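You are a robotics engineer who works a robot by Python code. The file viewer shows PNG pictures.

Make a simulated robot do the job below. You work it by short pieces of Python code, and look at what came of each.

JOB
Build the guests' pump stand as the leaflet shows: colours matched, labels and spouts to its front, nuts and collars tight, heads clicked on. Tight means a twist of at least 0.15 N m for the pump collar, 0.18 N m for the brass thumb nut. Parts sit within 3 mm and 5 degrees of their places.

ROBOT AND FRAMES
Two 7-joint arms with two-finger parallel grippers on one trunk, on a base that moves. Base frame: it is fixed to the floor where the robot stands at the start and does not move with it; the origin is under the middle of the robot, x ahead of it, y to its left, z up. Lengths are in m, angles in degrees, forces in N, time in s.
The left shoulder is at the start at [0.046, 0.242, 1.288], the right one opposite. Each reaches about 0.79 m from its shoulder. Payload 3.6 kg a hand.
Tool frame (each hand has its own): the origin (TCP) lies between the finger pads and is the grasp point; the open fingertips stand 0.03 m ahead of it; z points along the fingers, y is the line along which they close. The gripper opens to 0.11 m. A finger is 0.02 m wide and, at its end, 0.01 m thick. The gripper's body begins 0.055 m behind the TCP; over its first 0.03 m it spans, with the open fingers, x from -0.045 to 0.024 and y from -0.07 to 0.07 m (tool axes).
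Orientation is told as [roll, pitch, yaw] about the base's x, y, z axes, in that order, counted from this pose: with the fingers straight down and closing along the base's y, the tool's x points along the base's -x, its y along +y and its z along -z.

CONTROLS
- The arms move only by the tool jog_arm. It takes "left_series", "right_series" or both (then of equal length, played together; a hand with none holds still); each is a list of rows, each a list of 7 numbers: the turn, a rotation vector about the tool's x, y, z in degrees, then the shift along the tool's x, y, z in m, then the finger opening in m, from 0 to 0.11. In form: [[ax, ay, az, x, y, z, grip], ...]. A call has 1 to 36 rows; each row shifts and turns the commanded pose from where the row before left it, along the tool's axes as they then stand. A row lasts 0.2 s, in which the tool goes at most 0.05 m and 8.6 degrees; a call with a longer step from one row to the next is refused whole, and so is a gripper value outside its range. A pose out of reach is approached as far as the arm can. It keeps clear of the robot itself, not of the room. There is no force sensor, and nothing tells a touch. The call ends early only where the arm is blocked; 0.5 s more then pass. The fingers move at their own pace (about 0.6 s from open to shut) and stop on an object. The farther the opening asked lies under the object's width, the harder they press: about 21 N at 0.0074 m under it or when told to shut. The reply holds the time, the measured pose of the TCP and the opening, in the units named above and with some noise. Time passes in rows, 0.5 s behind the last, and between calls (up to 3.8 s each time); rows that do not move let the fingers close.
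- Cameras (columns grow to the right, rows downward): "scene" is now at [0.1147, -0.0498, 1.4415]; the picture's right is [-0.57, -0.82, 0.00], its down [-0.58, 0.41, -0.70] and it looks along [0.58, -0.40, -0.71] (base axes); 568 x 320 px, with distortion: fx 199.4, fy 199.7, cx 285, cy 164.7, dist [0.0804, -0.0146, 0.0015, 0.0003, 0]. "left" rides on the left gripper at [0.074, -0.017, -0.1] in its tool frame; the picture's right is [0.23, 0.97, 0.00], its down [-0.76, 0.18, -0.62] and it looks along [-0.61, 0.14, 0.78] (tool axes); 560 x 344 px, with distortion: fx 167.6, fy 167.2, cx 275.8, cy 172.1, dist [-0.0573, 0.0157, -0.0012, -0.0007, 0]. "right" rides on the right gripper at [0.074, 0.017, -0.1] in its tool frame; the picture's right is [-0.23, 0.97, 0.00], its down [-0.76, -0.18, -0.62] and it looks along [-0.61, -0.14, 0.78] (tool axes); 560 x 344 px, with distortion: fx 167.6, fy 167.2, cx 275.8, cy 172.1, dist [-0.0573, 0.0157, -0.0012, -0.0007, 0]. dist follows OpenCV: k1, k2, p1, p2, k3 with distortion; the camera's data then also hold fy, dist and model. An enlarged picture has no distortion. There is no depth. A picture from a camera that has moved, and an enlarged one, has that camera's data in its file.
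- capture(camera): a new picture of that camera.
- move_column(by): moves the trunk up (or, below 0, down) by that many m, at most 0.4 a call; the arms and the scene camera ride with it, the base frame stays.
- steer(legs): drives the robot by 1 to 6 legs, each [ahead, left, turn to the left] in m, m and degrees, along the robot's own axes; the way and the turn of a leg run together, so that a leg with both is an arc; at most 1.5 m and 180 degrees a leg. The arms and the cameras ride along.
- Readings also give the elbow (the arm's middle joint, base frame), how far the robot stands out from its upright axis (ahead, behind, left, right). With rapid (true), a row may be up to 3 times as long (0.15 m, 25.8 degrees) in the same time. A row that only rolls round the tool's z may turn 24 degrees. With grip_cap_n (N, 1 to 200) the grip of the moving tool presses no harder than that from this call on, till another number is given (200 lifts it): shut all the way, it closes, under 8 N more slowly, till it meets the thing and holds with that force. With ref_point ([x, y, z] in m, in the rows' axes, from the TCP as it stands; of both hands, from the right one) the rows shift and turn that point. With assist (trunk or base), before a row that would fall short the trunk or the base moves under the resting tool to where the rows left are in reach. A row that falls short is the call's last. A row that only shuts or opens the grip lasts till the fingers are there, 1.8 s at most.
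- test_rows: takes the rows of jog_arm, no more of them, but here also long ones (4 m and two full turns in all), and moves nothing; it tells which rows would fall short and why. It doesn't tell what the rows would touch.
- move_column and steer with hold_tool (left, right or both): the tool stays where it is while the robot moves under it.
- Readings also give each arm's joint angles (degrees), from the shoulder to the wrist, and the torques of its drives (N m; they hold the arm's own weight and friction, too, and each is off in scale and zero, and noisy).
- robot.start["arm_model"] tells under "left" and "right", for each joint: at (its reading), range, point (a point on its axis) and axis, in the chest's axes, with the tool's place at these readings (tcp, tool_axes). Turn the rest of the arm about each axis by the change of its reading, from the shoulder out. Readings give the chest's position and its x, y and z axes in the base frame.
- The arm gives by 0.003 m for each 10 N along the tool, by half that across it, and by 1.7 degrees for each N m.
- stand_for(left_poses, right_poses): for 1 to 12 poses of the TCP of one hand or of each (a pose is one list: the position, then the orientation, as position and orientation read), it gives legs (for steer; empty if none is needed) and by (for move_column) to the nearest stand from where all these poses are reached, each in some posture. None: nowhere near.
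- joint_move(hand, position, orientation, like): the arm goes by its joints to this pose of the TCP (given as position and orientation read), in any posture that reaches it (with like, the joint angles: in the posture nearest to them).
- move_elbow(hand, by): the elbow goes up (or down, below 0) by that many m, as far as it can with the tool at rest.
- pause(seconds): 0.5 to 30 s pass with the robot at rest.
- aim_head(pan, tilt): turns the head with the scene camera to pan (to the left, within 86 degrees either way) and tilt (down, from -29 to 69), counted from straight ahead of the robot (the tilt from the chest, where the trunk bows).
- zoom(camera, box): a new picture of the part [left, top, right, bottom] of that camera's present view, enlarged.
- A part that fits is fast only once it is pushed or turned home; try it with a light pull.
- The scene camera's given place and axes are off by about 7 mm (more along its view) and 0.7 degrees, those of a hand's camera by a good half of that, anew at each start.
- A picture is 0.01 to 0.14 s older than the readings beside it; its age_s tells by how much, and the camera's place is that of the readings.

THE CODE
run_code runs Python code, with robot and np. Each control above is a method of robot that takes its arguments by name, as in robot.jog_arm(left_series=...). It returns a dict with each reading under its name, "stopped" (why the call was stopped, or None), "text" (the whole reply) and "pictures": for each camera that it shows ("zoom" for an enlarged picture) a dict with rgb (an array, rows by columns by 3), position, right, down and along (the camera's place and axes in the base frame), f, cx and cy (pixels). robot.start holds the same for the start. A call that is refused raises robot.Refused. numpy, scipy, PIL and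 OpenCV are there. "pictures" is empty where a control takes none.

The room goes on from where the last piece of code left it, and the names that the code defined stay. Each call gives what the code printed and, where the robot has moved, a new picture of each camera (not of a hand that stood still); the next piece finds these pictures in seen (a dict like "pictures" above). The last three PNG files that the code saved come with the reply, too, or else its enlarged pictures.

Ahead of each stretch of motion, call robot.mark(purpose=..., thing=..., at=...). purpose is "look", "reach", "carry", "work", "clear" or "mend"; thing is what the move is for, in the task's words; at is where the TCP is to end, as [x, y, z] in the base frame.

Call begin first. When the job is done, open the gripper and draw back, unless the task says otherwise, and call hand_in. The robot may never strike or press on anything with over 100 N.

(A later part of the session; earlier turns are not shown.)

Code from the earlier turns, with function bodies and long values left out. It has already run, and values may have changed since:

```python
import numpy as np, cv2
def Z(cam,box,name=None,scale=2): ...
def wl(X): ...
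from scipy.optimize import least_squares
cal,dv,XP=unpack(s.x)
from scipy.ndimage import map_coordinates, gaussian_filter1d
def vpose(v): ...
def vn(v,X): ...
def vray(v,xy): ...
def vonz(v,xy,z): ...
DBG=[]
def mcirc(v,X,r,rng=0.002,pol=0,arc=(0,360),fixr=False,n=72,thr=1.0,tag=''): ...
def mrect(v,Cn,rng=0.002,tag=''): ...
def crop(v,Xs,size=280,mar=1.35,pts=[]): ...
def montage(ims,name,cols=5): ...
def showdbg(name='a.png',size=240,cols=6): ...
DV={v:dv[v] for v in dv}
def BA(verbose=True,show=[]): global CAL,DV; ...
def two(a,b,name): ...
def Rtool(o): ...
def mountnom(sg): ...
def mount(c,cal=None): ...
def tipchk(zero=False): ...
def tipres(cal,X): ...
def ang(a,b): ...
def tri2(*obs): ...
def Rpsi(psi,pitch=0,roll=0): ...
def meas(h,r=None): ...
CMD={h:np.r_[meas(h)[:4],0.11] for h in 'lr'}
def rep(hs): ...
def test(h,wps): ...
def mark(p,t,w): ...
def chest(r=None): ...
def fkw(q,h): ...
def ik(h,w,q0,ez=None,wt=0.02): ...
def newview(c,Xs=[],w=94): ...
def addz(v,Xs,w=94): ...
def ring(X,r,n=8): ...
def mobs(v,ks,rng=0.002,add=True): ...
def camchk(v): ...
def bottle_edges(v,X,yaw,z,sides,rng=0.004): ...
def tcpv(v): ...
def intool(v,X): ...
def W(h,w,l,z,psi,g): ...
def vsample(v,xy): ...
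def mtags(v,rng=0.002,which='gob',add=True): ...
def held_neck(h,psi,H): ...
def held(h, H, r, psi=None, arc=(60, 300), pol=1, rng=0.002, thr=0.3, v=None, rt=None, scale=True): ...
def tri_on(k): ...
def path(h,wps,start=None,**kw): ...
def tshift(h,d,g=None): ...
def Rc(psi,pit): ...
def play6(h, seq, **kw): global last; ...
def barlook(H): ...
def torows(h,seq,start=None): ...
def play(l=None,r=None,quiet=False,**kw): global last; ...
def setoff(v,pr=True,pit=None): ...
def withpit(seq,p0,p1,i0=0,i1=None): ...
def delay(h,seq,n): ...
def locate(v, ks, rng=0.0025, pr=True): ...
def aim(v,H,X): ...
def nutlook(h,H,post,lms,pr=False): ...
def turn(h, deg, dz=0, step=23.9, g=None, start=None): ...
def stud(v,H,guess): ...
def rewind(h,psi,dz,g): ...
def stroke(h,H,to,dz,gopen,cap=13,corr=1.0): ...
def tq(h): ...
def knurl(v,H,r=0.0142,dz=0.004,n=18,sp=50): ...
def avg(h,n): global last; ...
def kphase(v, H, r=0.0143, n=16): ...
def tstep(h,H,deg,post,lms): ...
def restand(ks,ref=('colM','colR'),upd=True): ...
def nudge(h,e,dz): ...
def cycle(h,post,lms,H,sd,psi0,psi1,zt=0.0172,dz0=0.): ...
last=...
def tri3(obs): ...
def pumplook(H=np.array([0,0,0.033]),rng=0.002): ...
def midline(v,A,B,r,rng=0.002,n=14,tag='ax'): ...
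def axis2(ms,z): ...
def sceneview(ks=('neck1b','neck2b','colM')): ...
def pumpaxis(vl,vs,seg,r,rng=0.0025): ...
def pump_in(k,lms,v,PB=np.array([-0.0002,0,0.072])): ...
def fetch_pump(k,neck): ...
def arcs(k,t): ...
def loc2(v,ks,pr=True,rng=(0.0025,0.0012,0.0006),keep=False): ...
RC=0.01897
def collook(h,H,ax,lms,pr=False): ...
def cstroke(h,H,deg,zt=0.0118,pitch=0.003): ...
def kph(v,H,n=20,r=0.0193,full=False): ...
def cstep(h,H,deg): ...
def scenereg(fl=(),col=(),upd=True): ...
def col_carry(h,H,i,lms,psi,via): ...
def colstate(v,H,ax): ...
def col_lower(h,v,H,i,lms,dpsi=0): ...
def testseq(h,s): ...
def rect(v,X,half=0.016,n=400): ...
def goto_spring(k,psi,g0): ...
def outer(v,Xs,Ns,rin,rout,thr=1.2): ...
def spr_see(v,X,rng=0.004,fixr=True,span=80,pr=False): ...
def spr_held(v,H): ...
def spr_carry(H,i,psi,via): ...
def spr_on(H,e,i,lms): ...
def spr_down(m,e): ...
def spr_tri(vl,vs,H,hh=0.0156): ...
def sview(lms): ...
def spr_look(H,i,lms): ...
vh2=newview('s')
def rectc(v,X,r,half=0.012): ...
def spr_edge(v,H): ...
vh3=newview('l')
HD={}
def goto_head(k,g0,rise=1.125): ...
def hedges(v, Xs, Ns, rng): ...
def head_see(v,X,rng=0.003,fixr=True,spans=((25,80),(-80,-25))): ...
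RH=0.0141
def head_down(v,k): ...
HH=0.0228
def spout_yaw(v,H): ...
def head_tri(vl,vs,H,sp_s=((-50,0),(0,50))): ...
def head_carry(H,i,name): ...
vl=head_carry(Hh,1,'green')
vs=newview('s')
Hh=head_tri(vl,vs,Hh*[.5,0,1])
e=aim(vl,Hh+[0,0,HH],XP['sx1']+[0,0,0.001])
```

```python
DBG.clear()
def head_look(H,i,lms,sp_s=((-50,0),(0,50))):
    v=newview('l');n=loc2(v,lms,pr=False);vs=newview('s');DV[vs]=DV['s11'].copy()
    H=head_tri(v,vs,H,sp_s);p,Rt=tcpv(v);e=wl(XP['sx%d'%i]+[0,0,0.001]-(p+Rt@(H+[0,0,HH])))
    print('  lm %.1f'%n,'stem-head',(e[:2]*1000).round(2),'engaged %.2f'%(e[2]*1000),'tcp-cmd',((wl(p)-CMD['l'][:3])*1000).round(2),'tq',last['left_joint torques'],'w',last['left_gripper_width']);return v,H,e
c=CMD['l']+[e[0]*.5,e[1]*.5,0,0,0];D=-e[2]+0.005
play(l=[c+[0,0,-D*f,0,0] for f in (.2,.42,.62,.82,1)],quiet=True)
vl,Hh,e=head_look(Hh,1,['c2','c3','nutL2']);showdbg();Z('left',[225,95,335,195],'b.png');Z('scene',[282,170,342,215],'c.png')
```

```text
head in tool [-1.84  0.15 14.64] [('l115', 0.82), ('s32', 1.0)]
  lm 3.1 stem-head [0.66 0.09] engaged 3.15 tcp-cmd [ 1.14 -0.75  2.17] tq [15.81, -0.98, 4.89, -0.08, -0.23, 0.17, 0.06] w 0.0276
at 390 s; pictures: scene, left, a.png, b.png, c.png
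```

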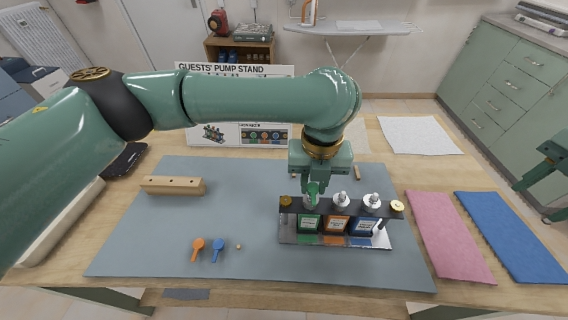

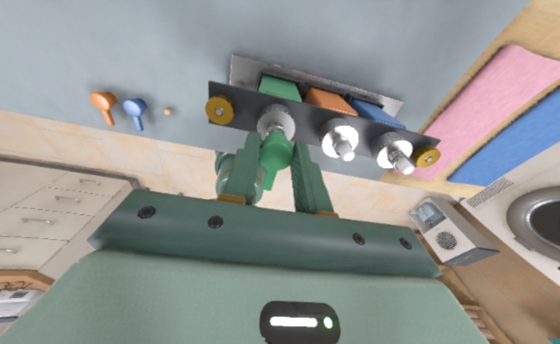

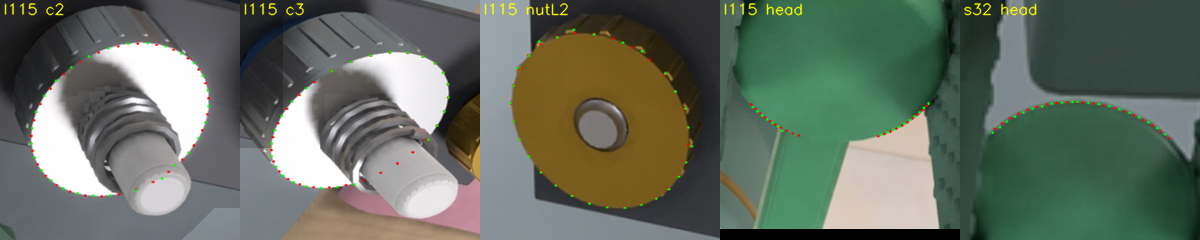

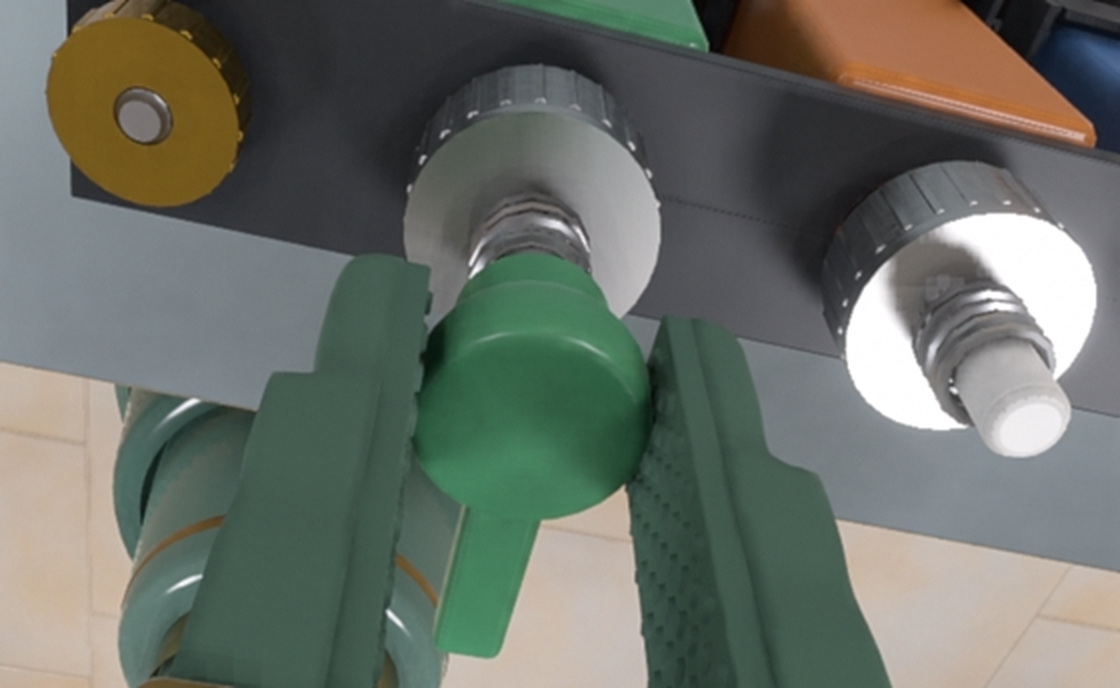

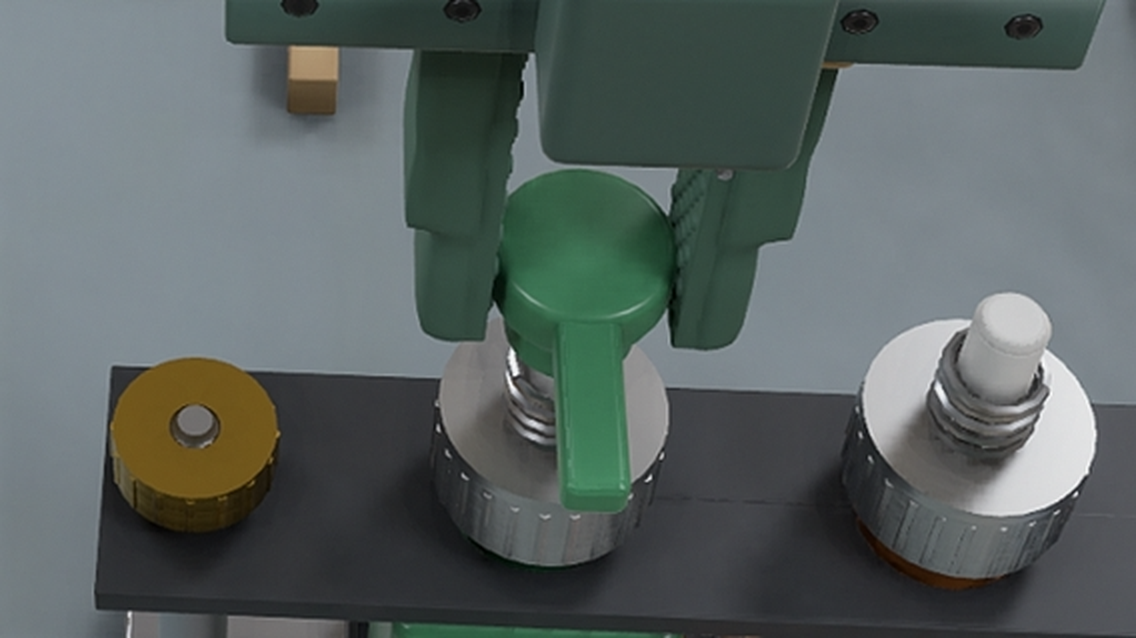

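```python
DBG.clear()
mark('work','green head',CMD['l']+[0,0,-0.009,0,0])
c=CMD['l']+[0.0008,0.0001,0,0,0]
play(l=[c+[0,0,-d,0,0] for d in (0.001,0.0025,0.004,0.0055)],quiet=True)
vl,Hh,e=head_look(Hh,1,['c2','c3','nutL2']);showdbg();Z('left',[225,95,335,195],'b.png');Z('scene',[282,170,342,215],'c.png')
```

```text
head in tool [-1.84  0.14 14.63] [('l116', 0.82), ('s33', 1.0)]
  lm 3.1 stem-head [0.51 0.1 ] engaged 6.76 tcp-cmd [ 0.42 -0.79  4.06] tq [14.5, -0.82, 4.11, -0.34, -0.19, -0.02, 0.07] w 0.0276
at 391 s; pictures: scene, left, a.png, b.png, c.png
```

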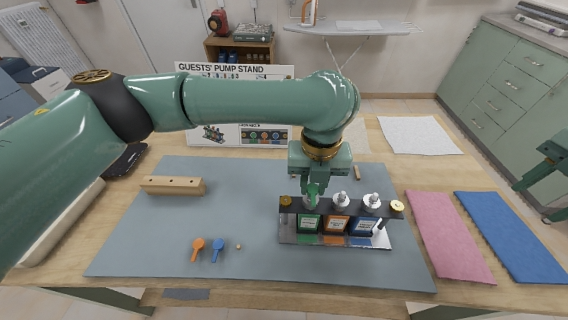

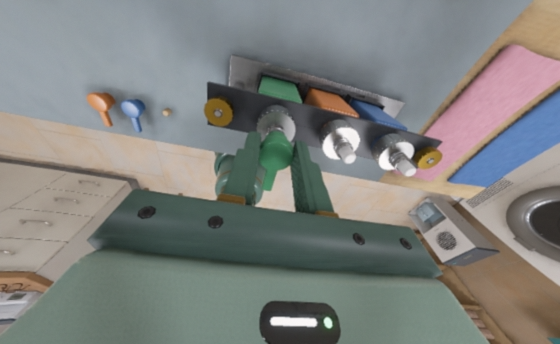

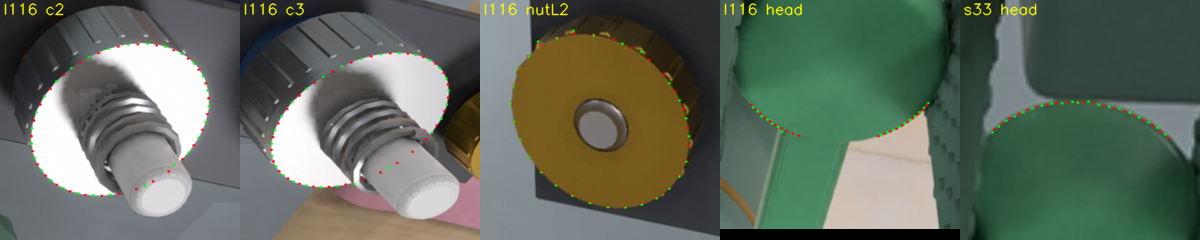

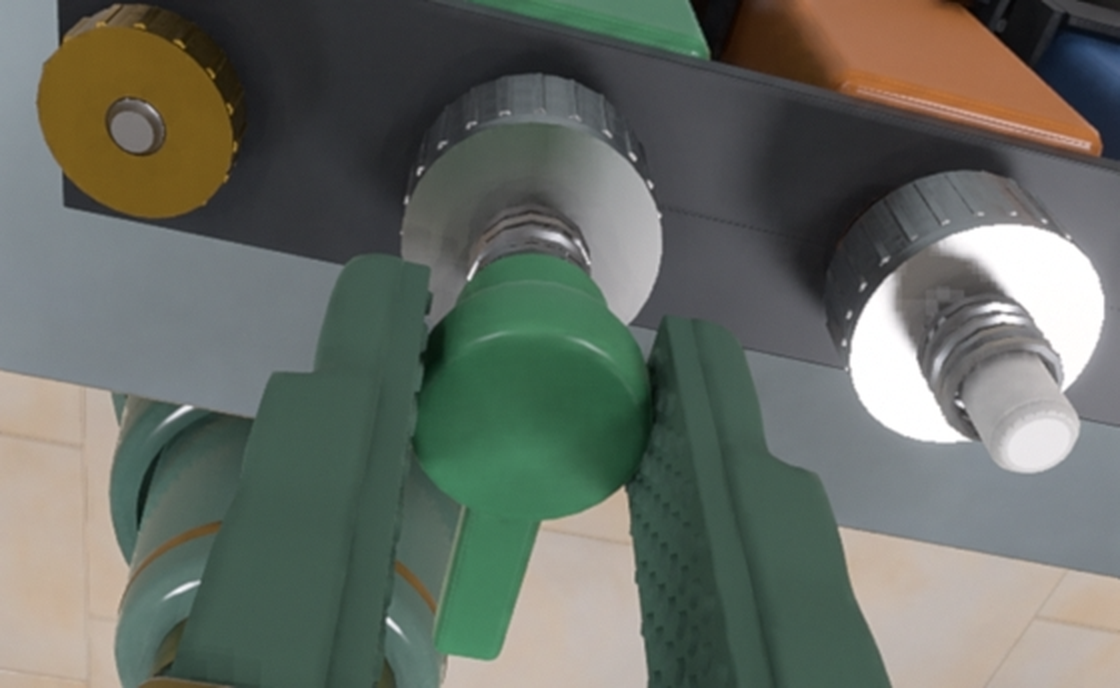

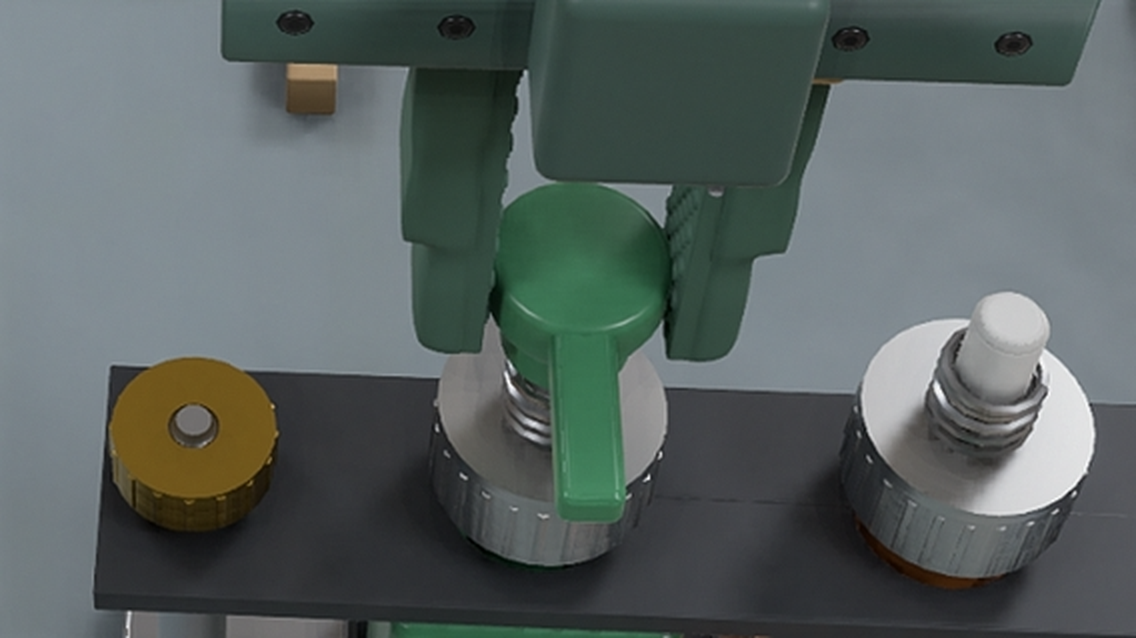

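```python
DBG.clear()
c=CMD['l']+[0.0003,0.0,0,0,0]
play(l=[c+[0,0,-d,0,0] for d in (0.0013,0.0027,0.004)],quiet=True)
vl,Hh,e=head_look(Hh,1,['c2','c3','nutL2'],((-65,-35),(35,65)));showdbg();Z('left',[225,95,335,195],'b.png');Z('scene',[282,170,342,215],'c.png')
```

```text
head in tool [-1.85  0.24 14.68] [('l117', 0.82), ('s34', 0.82)]
  lm 3.1 stem-head [0.27 0.17] engaged 11.38 tcp-cmd [ 0.42 -0.81  3.48] tq [13.92, -1.72, 3.7, 0.27, -0.2, 0.27, 0.08] w 0.0276
at 392 s; pictures: scene, left, a.png, b.png, c.png
```

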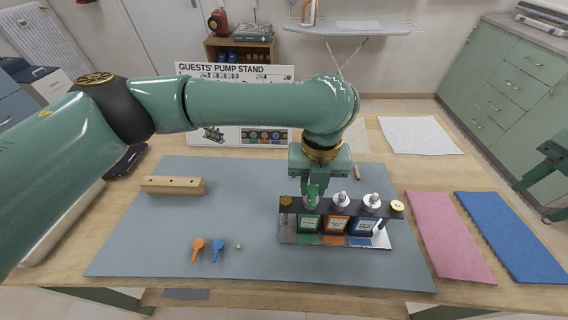

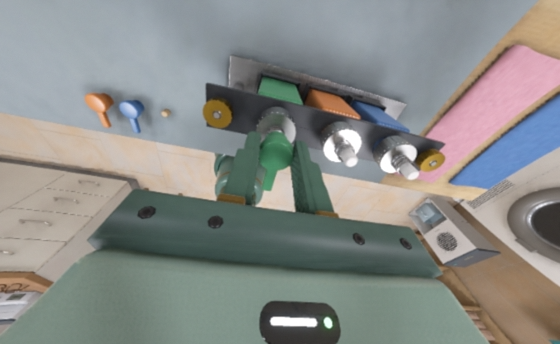

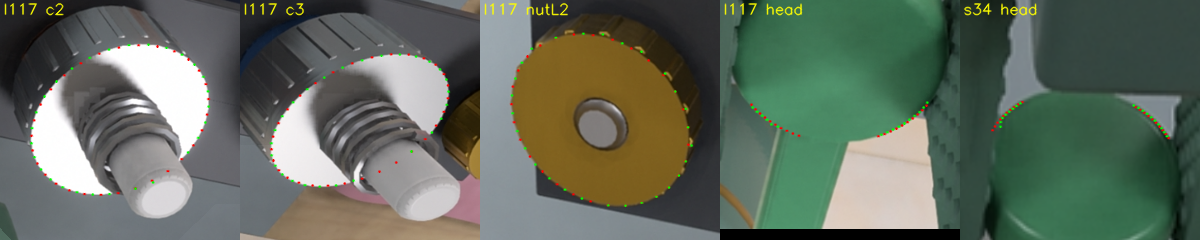

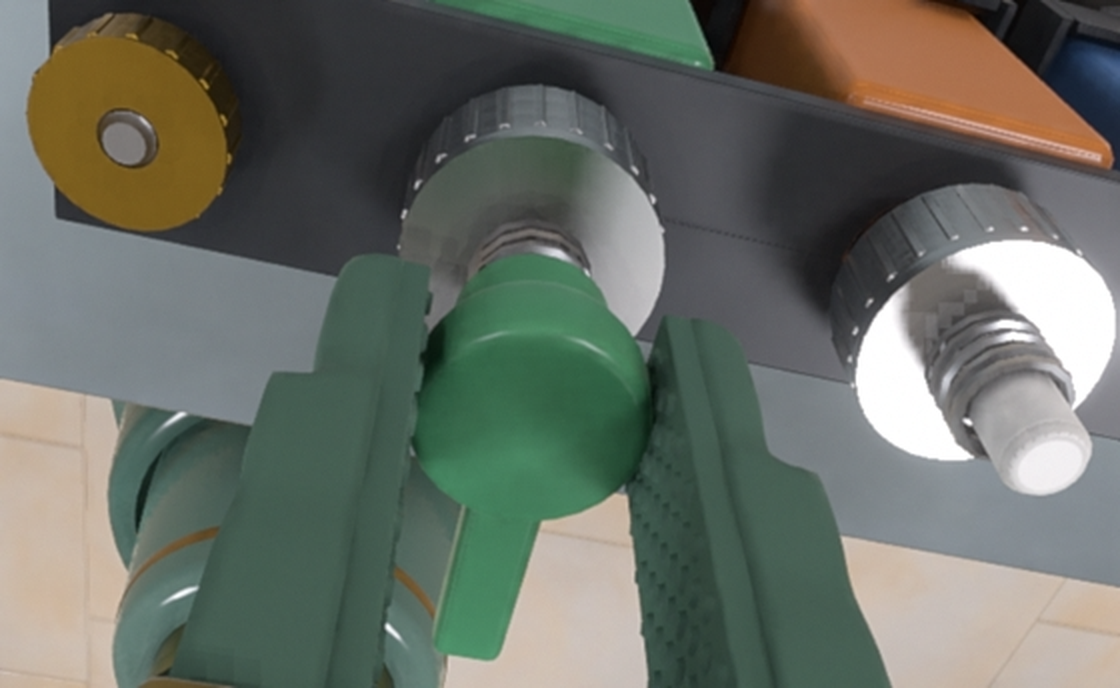

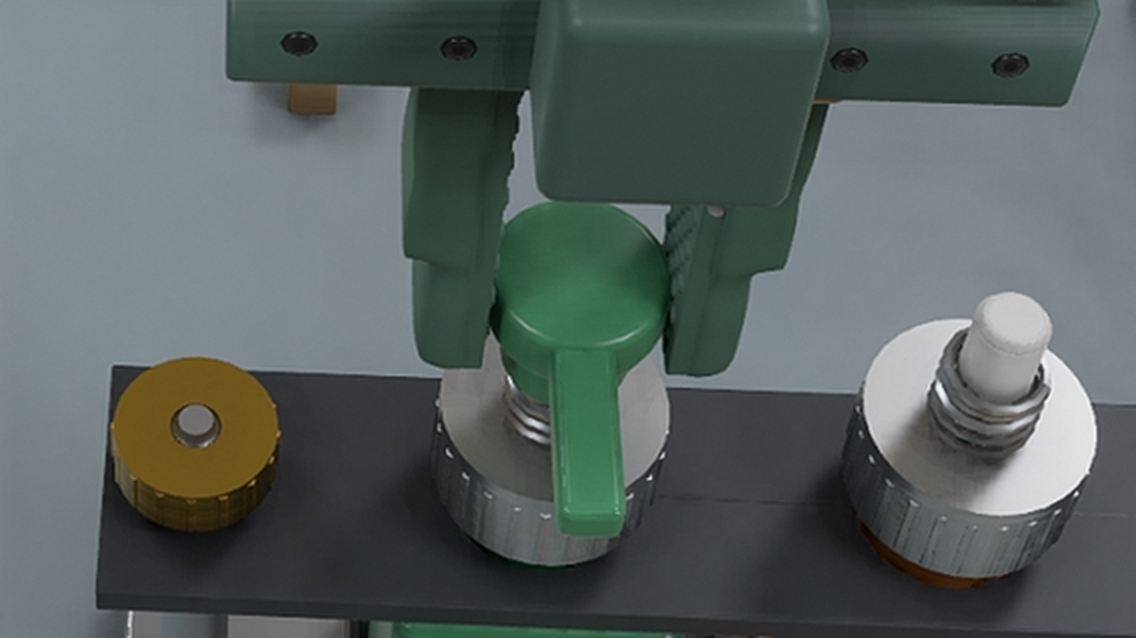

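```python
DBG.clear()
c=CMD['l'].copy()
play(l=[c+[0,0,-d,0,0] for d in (0.0013,0.0027,0.004)],quiet=True)
vl,Hh,e=head_look(Hh,1,['c2','c3','nutL2'],((-68,-40),(40,68)));showdbg();Z('left',[225,95,335,195],'b.png');Z('scene',[282,170,342,215],'c.png')
```

```text
head in tool [-1.86  0.14 14.57] [('l118', 0.82), ('s35', 0.8)]
  lm 3.1 stem-head [0.28 0.2 ] engaged 11.74 tcp-cmd [ 0.46 -0.89  7.01] tq [11.74, -0.42, 1.43, 0.12, -0.49, 0.04, 0.14] w 0.0276
at 393 s; pictures: scene, a.png, b.png, c.png
```

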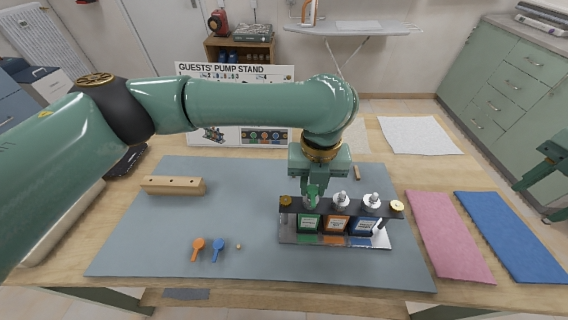

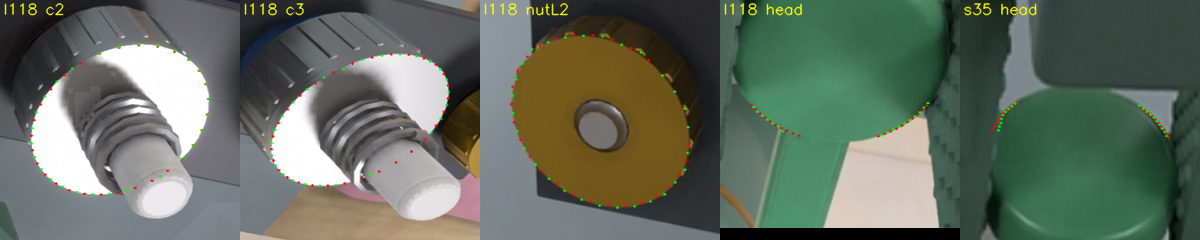

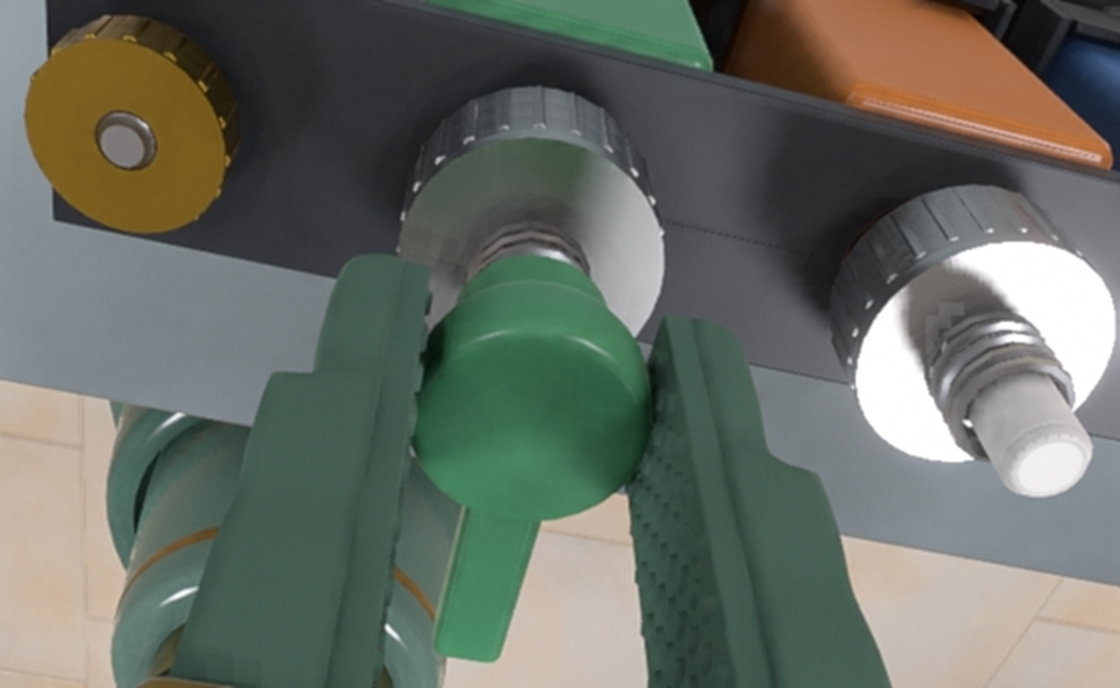

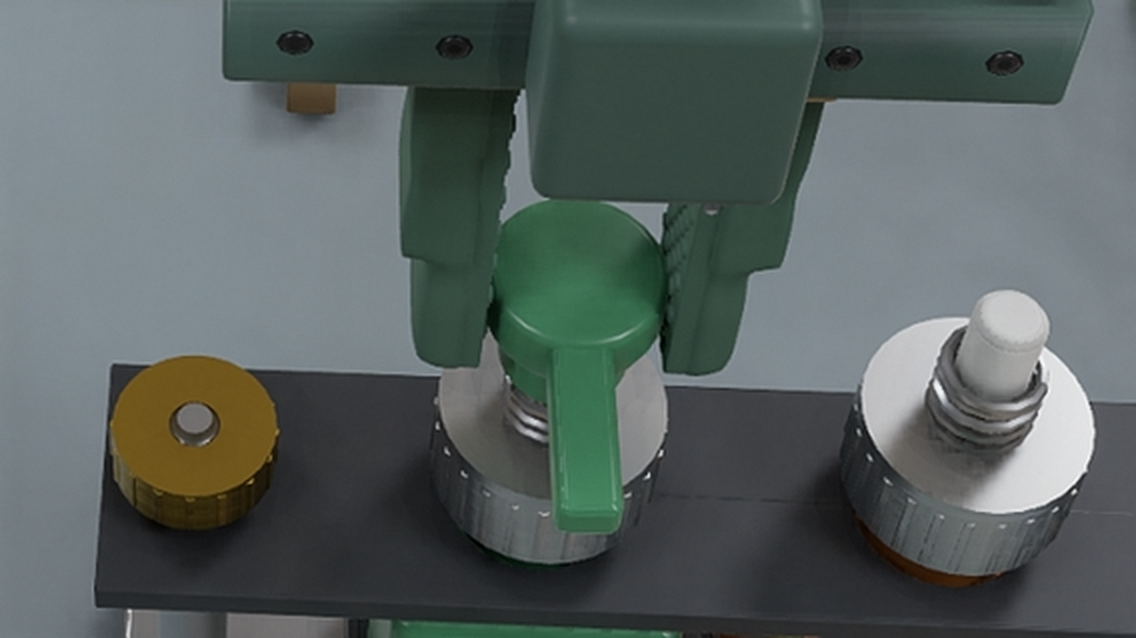

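```python
DBG.clear()
c=CMD['l'].copy()
play(l=[c+[0,0,d,0,0] for d in (0.003,0.006,0.0075,0.0088)],quiet=True)
vl,Hh,e=head_look(Hh,1,['c2','c3','nutL2'],((-68,-40),(40,68)))
addz(vl,ring(XP['c1'],.023));b=mcirc(vl,XP['c1'],RC,0.002,0,thr=.5,arc=(-70,70),fixr=True,tag='c1');print('collar seen shifted',(wl(b['X']-XP['c1'])*1000).round(2))
showdbg();Z('left',[225,95,335,195],'b.png');Z('scene',[282,170,342,240],'c.png')
```

```text
head in tool [-1.95  0.02 14.61] [('l119', 0.85), ('s36', 0.8)]
  lm 2.8 stem-head [0.33 0.11] engaged 11.45 tcp-cmd [ 0.66 -1.08 -1.47] tq [20.65, -0.62, 8.18, -0.43, -0.5, -0.24, 0.07] w 0.0276
collar seen shifted [ 0.06 -0.21  0.  ]
at 394 s; pictures: scene, a.png, b.png, c.png
```

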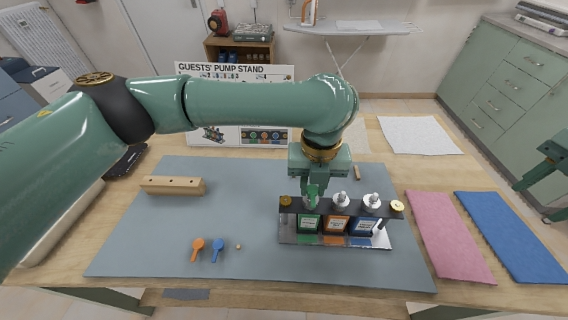

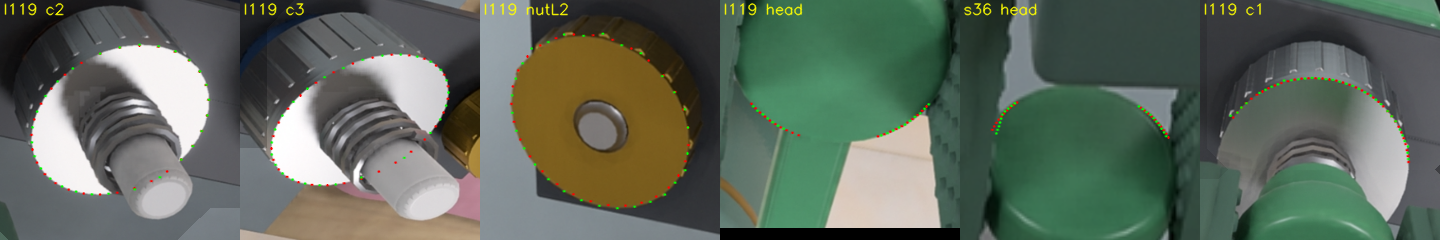

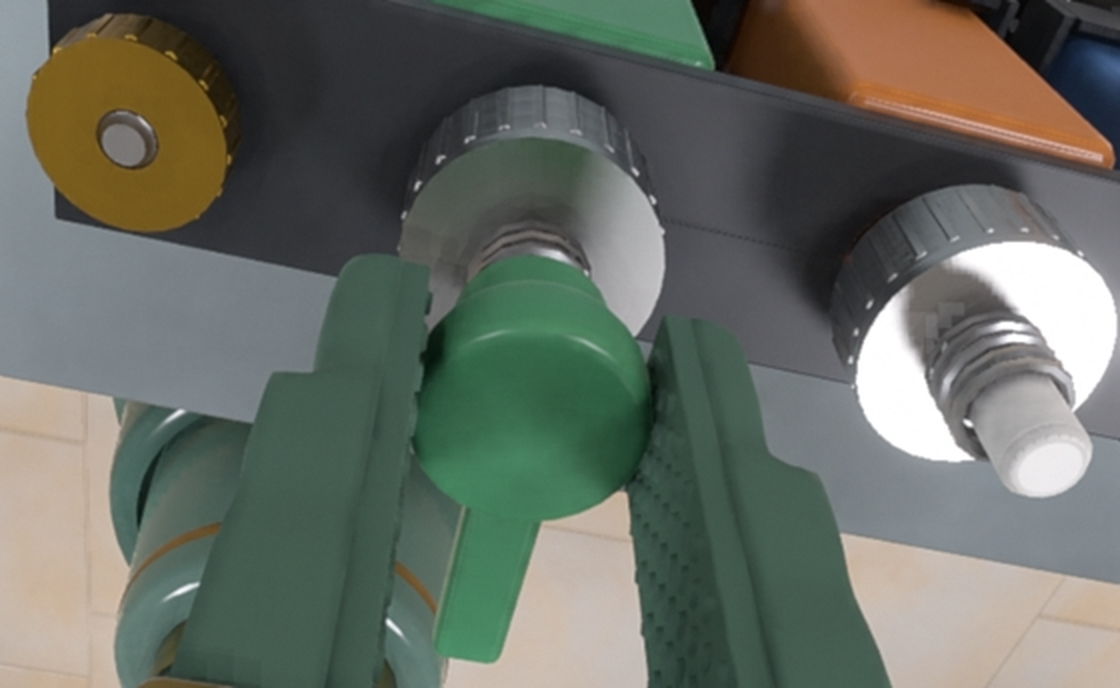

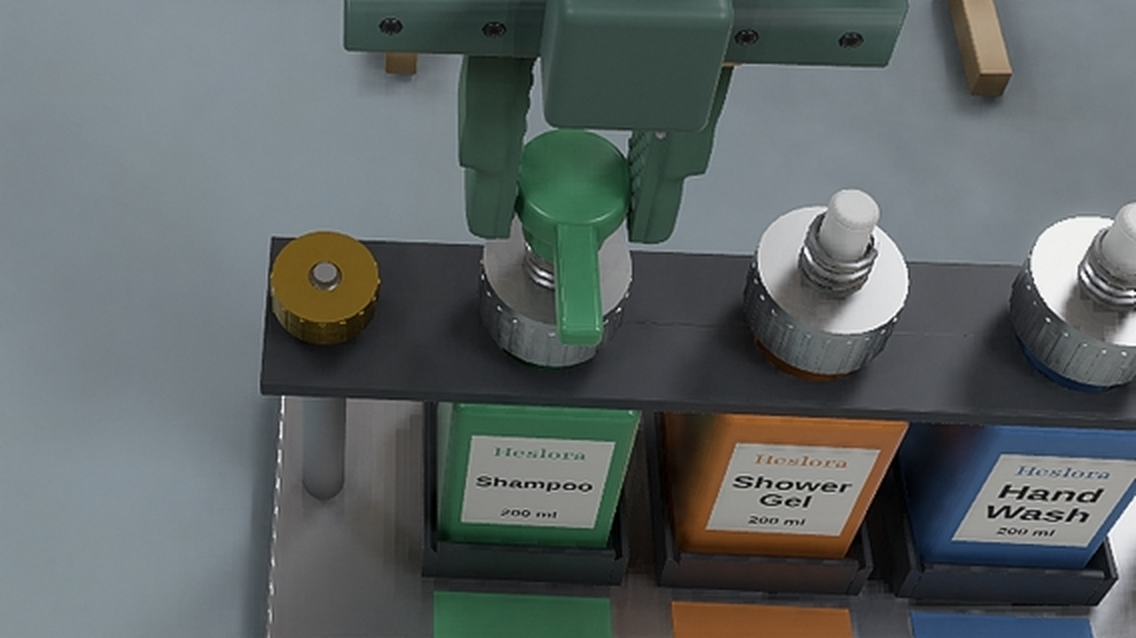

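```python
DBG.clear()
def head_release_to(k):
    c=CMD['l'].copy();mark('clear','head',[c[0],c[1],1.135]);a=c+[0,0,-0.0018,0,0];b=a.copy();b[4]=0.04
    s=wl(HD[k]);hv=[s[0]+0.0015,s[1]+0.001,0.975,-180,0.037]
    play(l=[a,b],quiet=True)
    mark('reach',{'hg':'green','hb':'blue','ho':'orange'}[k]+' head',[s[0],s[1],0.934])
    play(l=path('l',[[c[0],c[1],1.14,-180,0.04],[s[0],s[1],1.13,-180,0.037],hv],blend=[0.02,0.05]));return newview('l')
vl=head_release_to('hb')
m=head_see(vl,HD['hb']);print(wl(m['X']),m['inl'],wl(m['X']-tcpv(vl)[0])*1000)
vs=scenereg((),(2,3));showdbg();Z('scene',[270,170,420,255],'b.png')
```

```text
t 397.5 rows 14
l at [ 0.5451 -0.1067  0.9751] psi -179.7 rp 0.0 0.0 err mm [-0.2 -0.4  0.1] cmdpsi -180.0 grip 0.0373 q [68.7, 50.3, -89.0, 130.7, 98.6, -104.7, -65.4] tq [12.39, 1.4, 5.23, 3.33, -0.07, 0.27, 0.14]
[ 0.5438 -0.1063  0.9192] 0.9666666666666667 [ -1.7968   0.2733 -55.261 ]
nutL2 moved [0.08 0.   0.  ] r 13.97 inl 0.83
nutR2 moved [0.08 0.03 0.  ] r 14.05 inl 1.00
c2 moved [0.07 0.02 0.  ] r 18.97 inl 0.90 [ 0.6138 -0.4063  1.0363]
c3 moved [0.06 0.03 0.  ] r 19.03 inl 0.90 [ 0.6137 -0.4759  1.0363]
at 397 s; pictures: scene, left, a.png, b.png
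```

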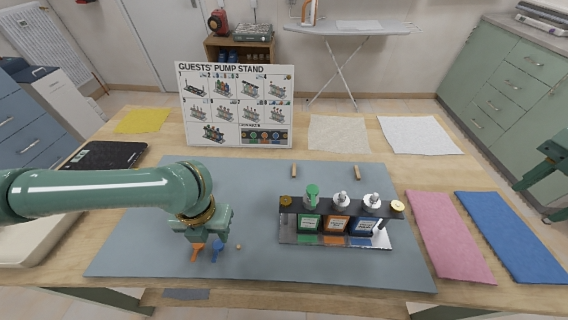

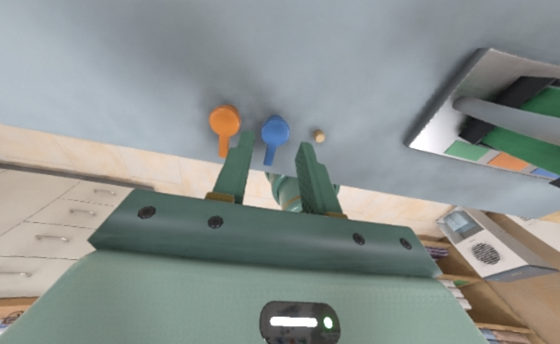

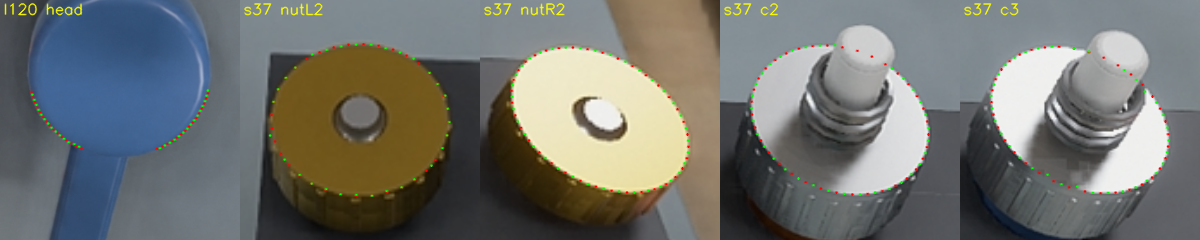

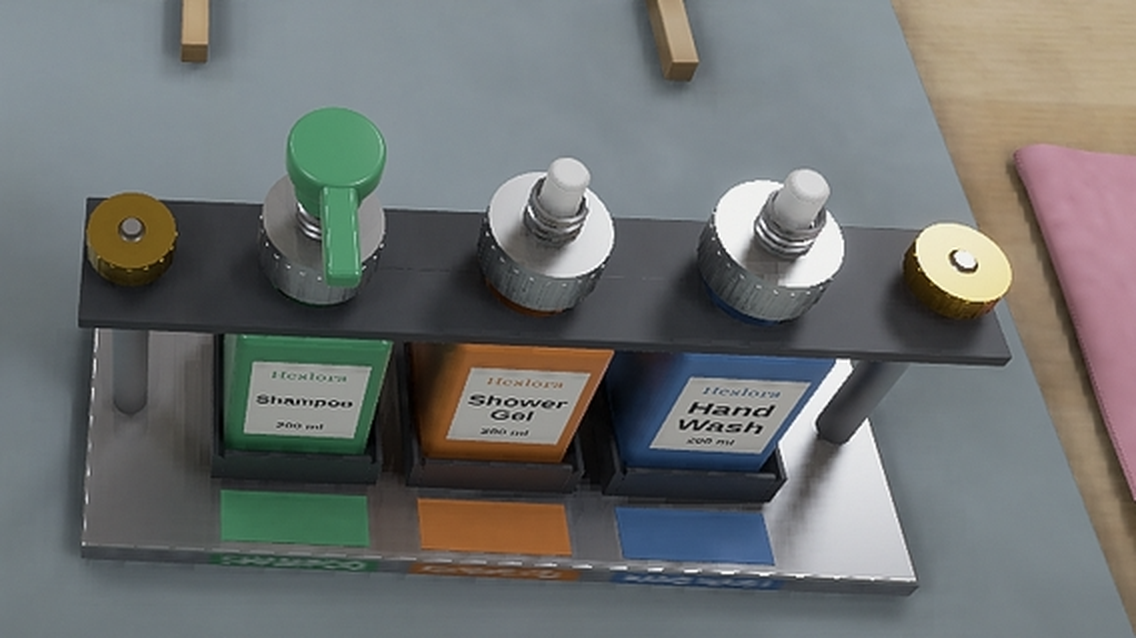

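```python
DBG.clear()
def restem(vs,ii):
    for i in ii:
        X=XP['sx%d'%i];addz(vs,ring(X,.01));t,_=vpose(vs);az=np.degrees(np.arctan2(*wl(t-X)[[1,0]]))
        s=mcirc(vs,X,0.00597,0.001,-1,thr=.3,tag='st',arc=(az+100,az+260),fixr=True);print('stem',i,(wl(s['X']-X)*1000).round(2),s['inl'])
        if s['inl']>.8:XP['sx%d'%i]=s['X']
restem(vs,(2,3));DBG.clear()
vl,Hh=head_down(vl,'hb');assert np.abs(Hh[:2]).max()<0.003
def head_carry(H,i,name):
    a=tshift('l',[H[0]*.4,H[1]*.5,0],0.0335);b=a.copy();b[4]=0
    play(l=[a,b],quiet=True);print('width',last['left_gripper_width'])
    assert 0.025<last['left_gripper_width']<0.031
    s=wl(XP['sx%d'%i]);tg=[s[0]+0.0003,s[1]+0.0008,1.1065,-180,0]
    mark('carry',name+' head',[s[0],s[1],1.088]);c=CMD['l']
    play(l=path('l',[[c[0],c[1],1.03,c[3],0],[0.575,-0.2,1.14,-180,0],[tg[0],tg[1],1.14,-180,0],tg],blend=[0.04,0.04,0.016],vend=0.008,acc=0.01))
    return newview('l')
vl=head_carry(Hh,3,'blue')
loc2(vl,['c2','c3','nutR2','nutL2']);vs=newview('s');DV[vs]=DV['s11'].copy()
Hh=head_tri(vl,vs,Hh*[.5,0,1]+[-0.001,0,0.0007],((-60,0),(0,60)));e=aim(vl,Hh+[0,0,HH],XP['sx3']+[0,0,0.001]);yw=spout_yaw(vl,Hh)
showdbg();Z('left',[225,95,335,195],'b.png');Z('scene',[345,165,405,215],'c.png')
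```

```text
stem 2 [ 0.03 -0.01  0.  ] 1.0
stem 3 [0.06 0.04 0.  ] 1.0
[ -1.7968   0.2733 -55.261 ] 0.9666666666666667
at grasp [ 1.7848 -1.144  14.8641] 0.95
width 0.0274
t 403.6 rows 18
l at [ 0.6143 -0.4765  1.1072] psi -179.7 rp 0.0 0.0 err mm [ 0.9 -1.3  0.7] cmdpsi -180.0 grip 0.0274 q [94.2, -22.0, -87.5, 61.3, 125.7, -112.6, -59.3] tq [16.14, -1.34, 5.38, 0.63, 0.02, 0.06, 0.1]
   c2 inl 0.78 med -0.02;   c3 inl 0.77 med -0.03;   nutR2 inl 0.27 med -0.14;   nutL2 inl 0.85 med 0.03;
  view shift [ 1.68 -0.98 -0.55]
head in tool [ 0.23  0.02 15.23] [('l122', 0.88), ('s38', 0.4)]
target - part mm [-2.18  0.35 -5.86]
spout yaw [-0.28 -2.63] edges mm [ 4.62 -5.22]
at 404 s; pictures: scene, left, a.png, b.png, c.png
```

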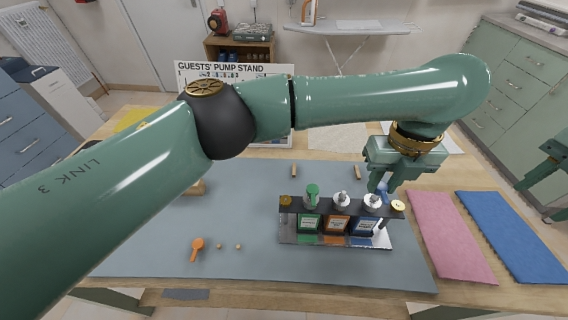

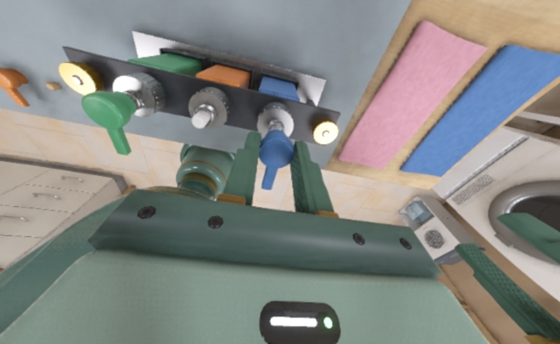

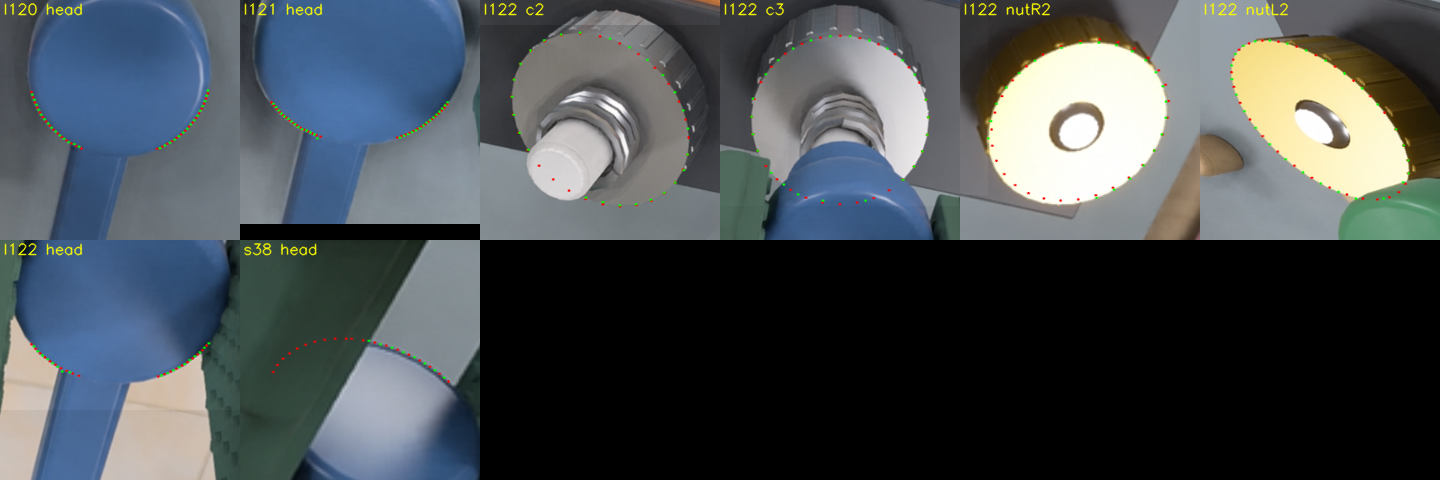

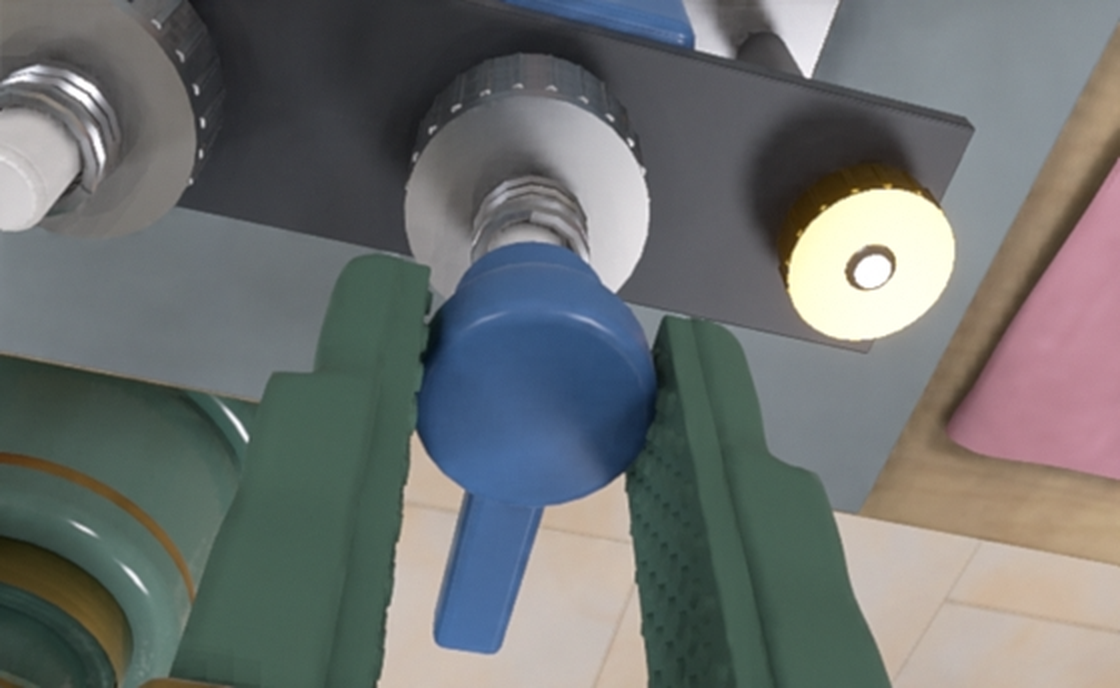

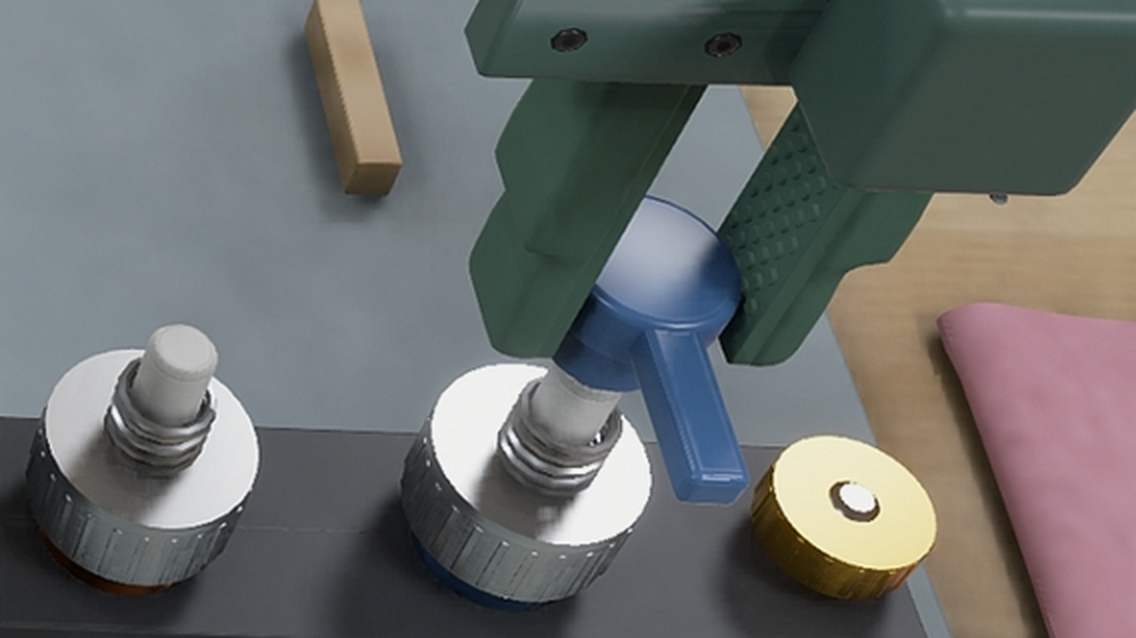

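```python
DBG.clear()
def head_start(H,e,i,lms,sp):
    for k in range(2):
        if np.hypot(*e[:2])<0.0006:break
        nudge('l',e*.7,min(-0.0005,e[2]+0.0022));v,H,e=head_look(H,i,lms,sp)
        if np.hypot(*e[:2])<0.0009:break
    if np.hypot(*e[:2])>0.001:print('not centred');return v,H,e,False
    c=CMD['l']+[e[0]*.5+0.0003,e[1]*.5,0,0,0];D=-e[2]+0.006
    play(l=[c+[0,0,-D*f,0,0] for f in (.2,.45,.72,1)],quiet=True)
    v,H,e=head_look(H,i,lms,sp);return v,H,e,e[2]>0.002
SP3=((-60,-25),(-25,5));lm3=['c2','c3','nutL2']
Hh=head_tri(vl,vs,Hh,SP3);Hb=head_tri(vl,vs,Hh,((-5,25),(25,60)));DBG.clear()
e=aim(vl,Hh+[0,0,HH],XP['sx3']+[0,0,0.001])
assert np.linalg.norm(e[:2]-[-0.0022,0.00035])<0.0006
vl,Hh,e,ok=head_start(Hh,e,3,lm3,SP3);print(ok)
showdbg();Z('left',[225,95,335,195],'b.png');Z('scene',[345,165,405,215],'c.png')
```

```text
head in tool [ 0.22  0.02 15.25] [('l122', 0.88), ('s38', 0.72)]
head in tool [-0.76  0.23 16.46] [('l122', 0.85)]
target - part mm [-2.17  0.36 -5.85]
head in tool [ 0.35 -0.01 15.08] [('l123', 0.9), ('s39', 0.72)]
  lm 2.8 stem-head [-0.39  0.44] engaged -1.95 tcp-cmd [ 1.29 -1.58  0.54] tq [16.41, -0.47, 5.33, 0.33, -0.01, 0.17, 0.12] w 0.0274
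head in tool [ 0.1   0.12 15.31] [('l124', 0.88), ('s40', 0.75)]
  lm 2.8 stem-head [-0.54  0.27] engaged 5.19 tcp-cmd [ 1.48 -1.31  1.58] tq [14.46, -1.18, 3.89, 0.74, 0.37, 0.07, 0.11] w 0.0274
True
at 405 s; pictures: scene, left, a.png, b.png, c.png
```

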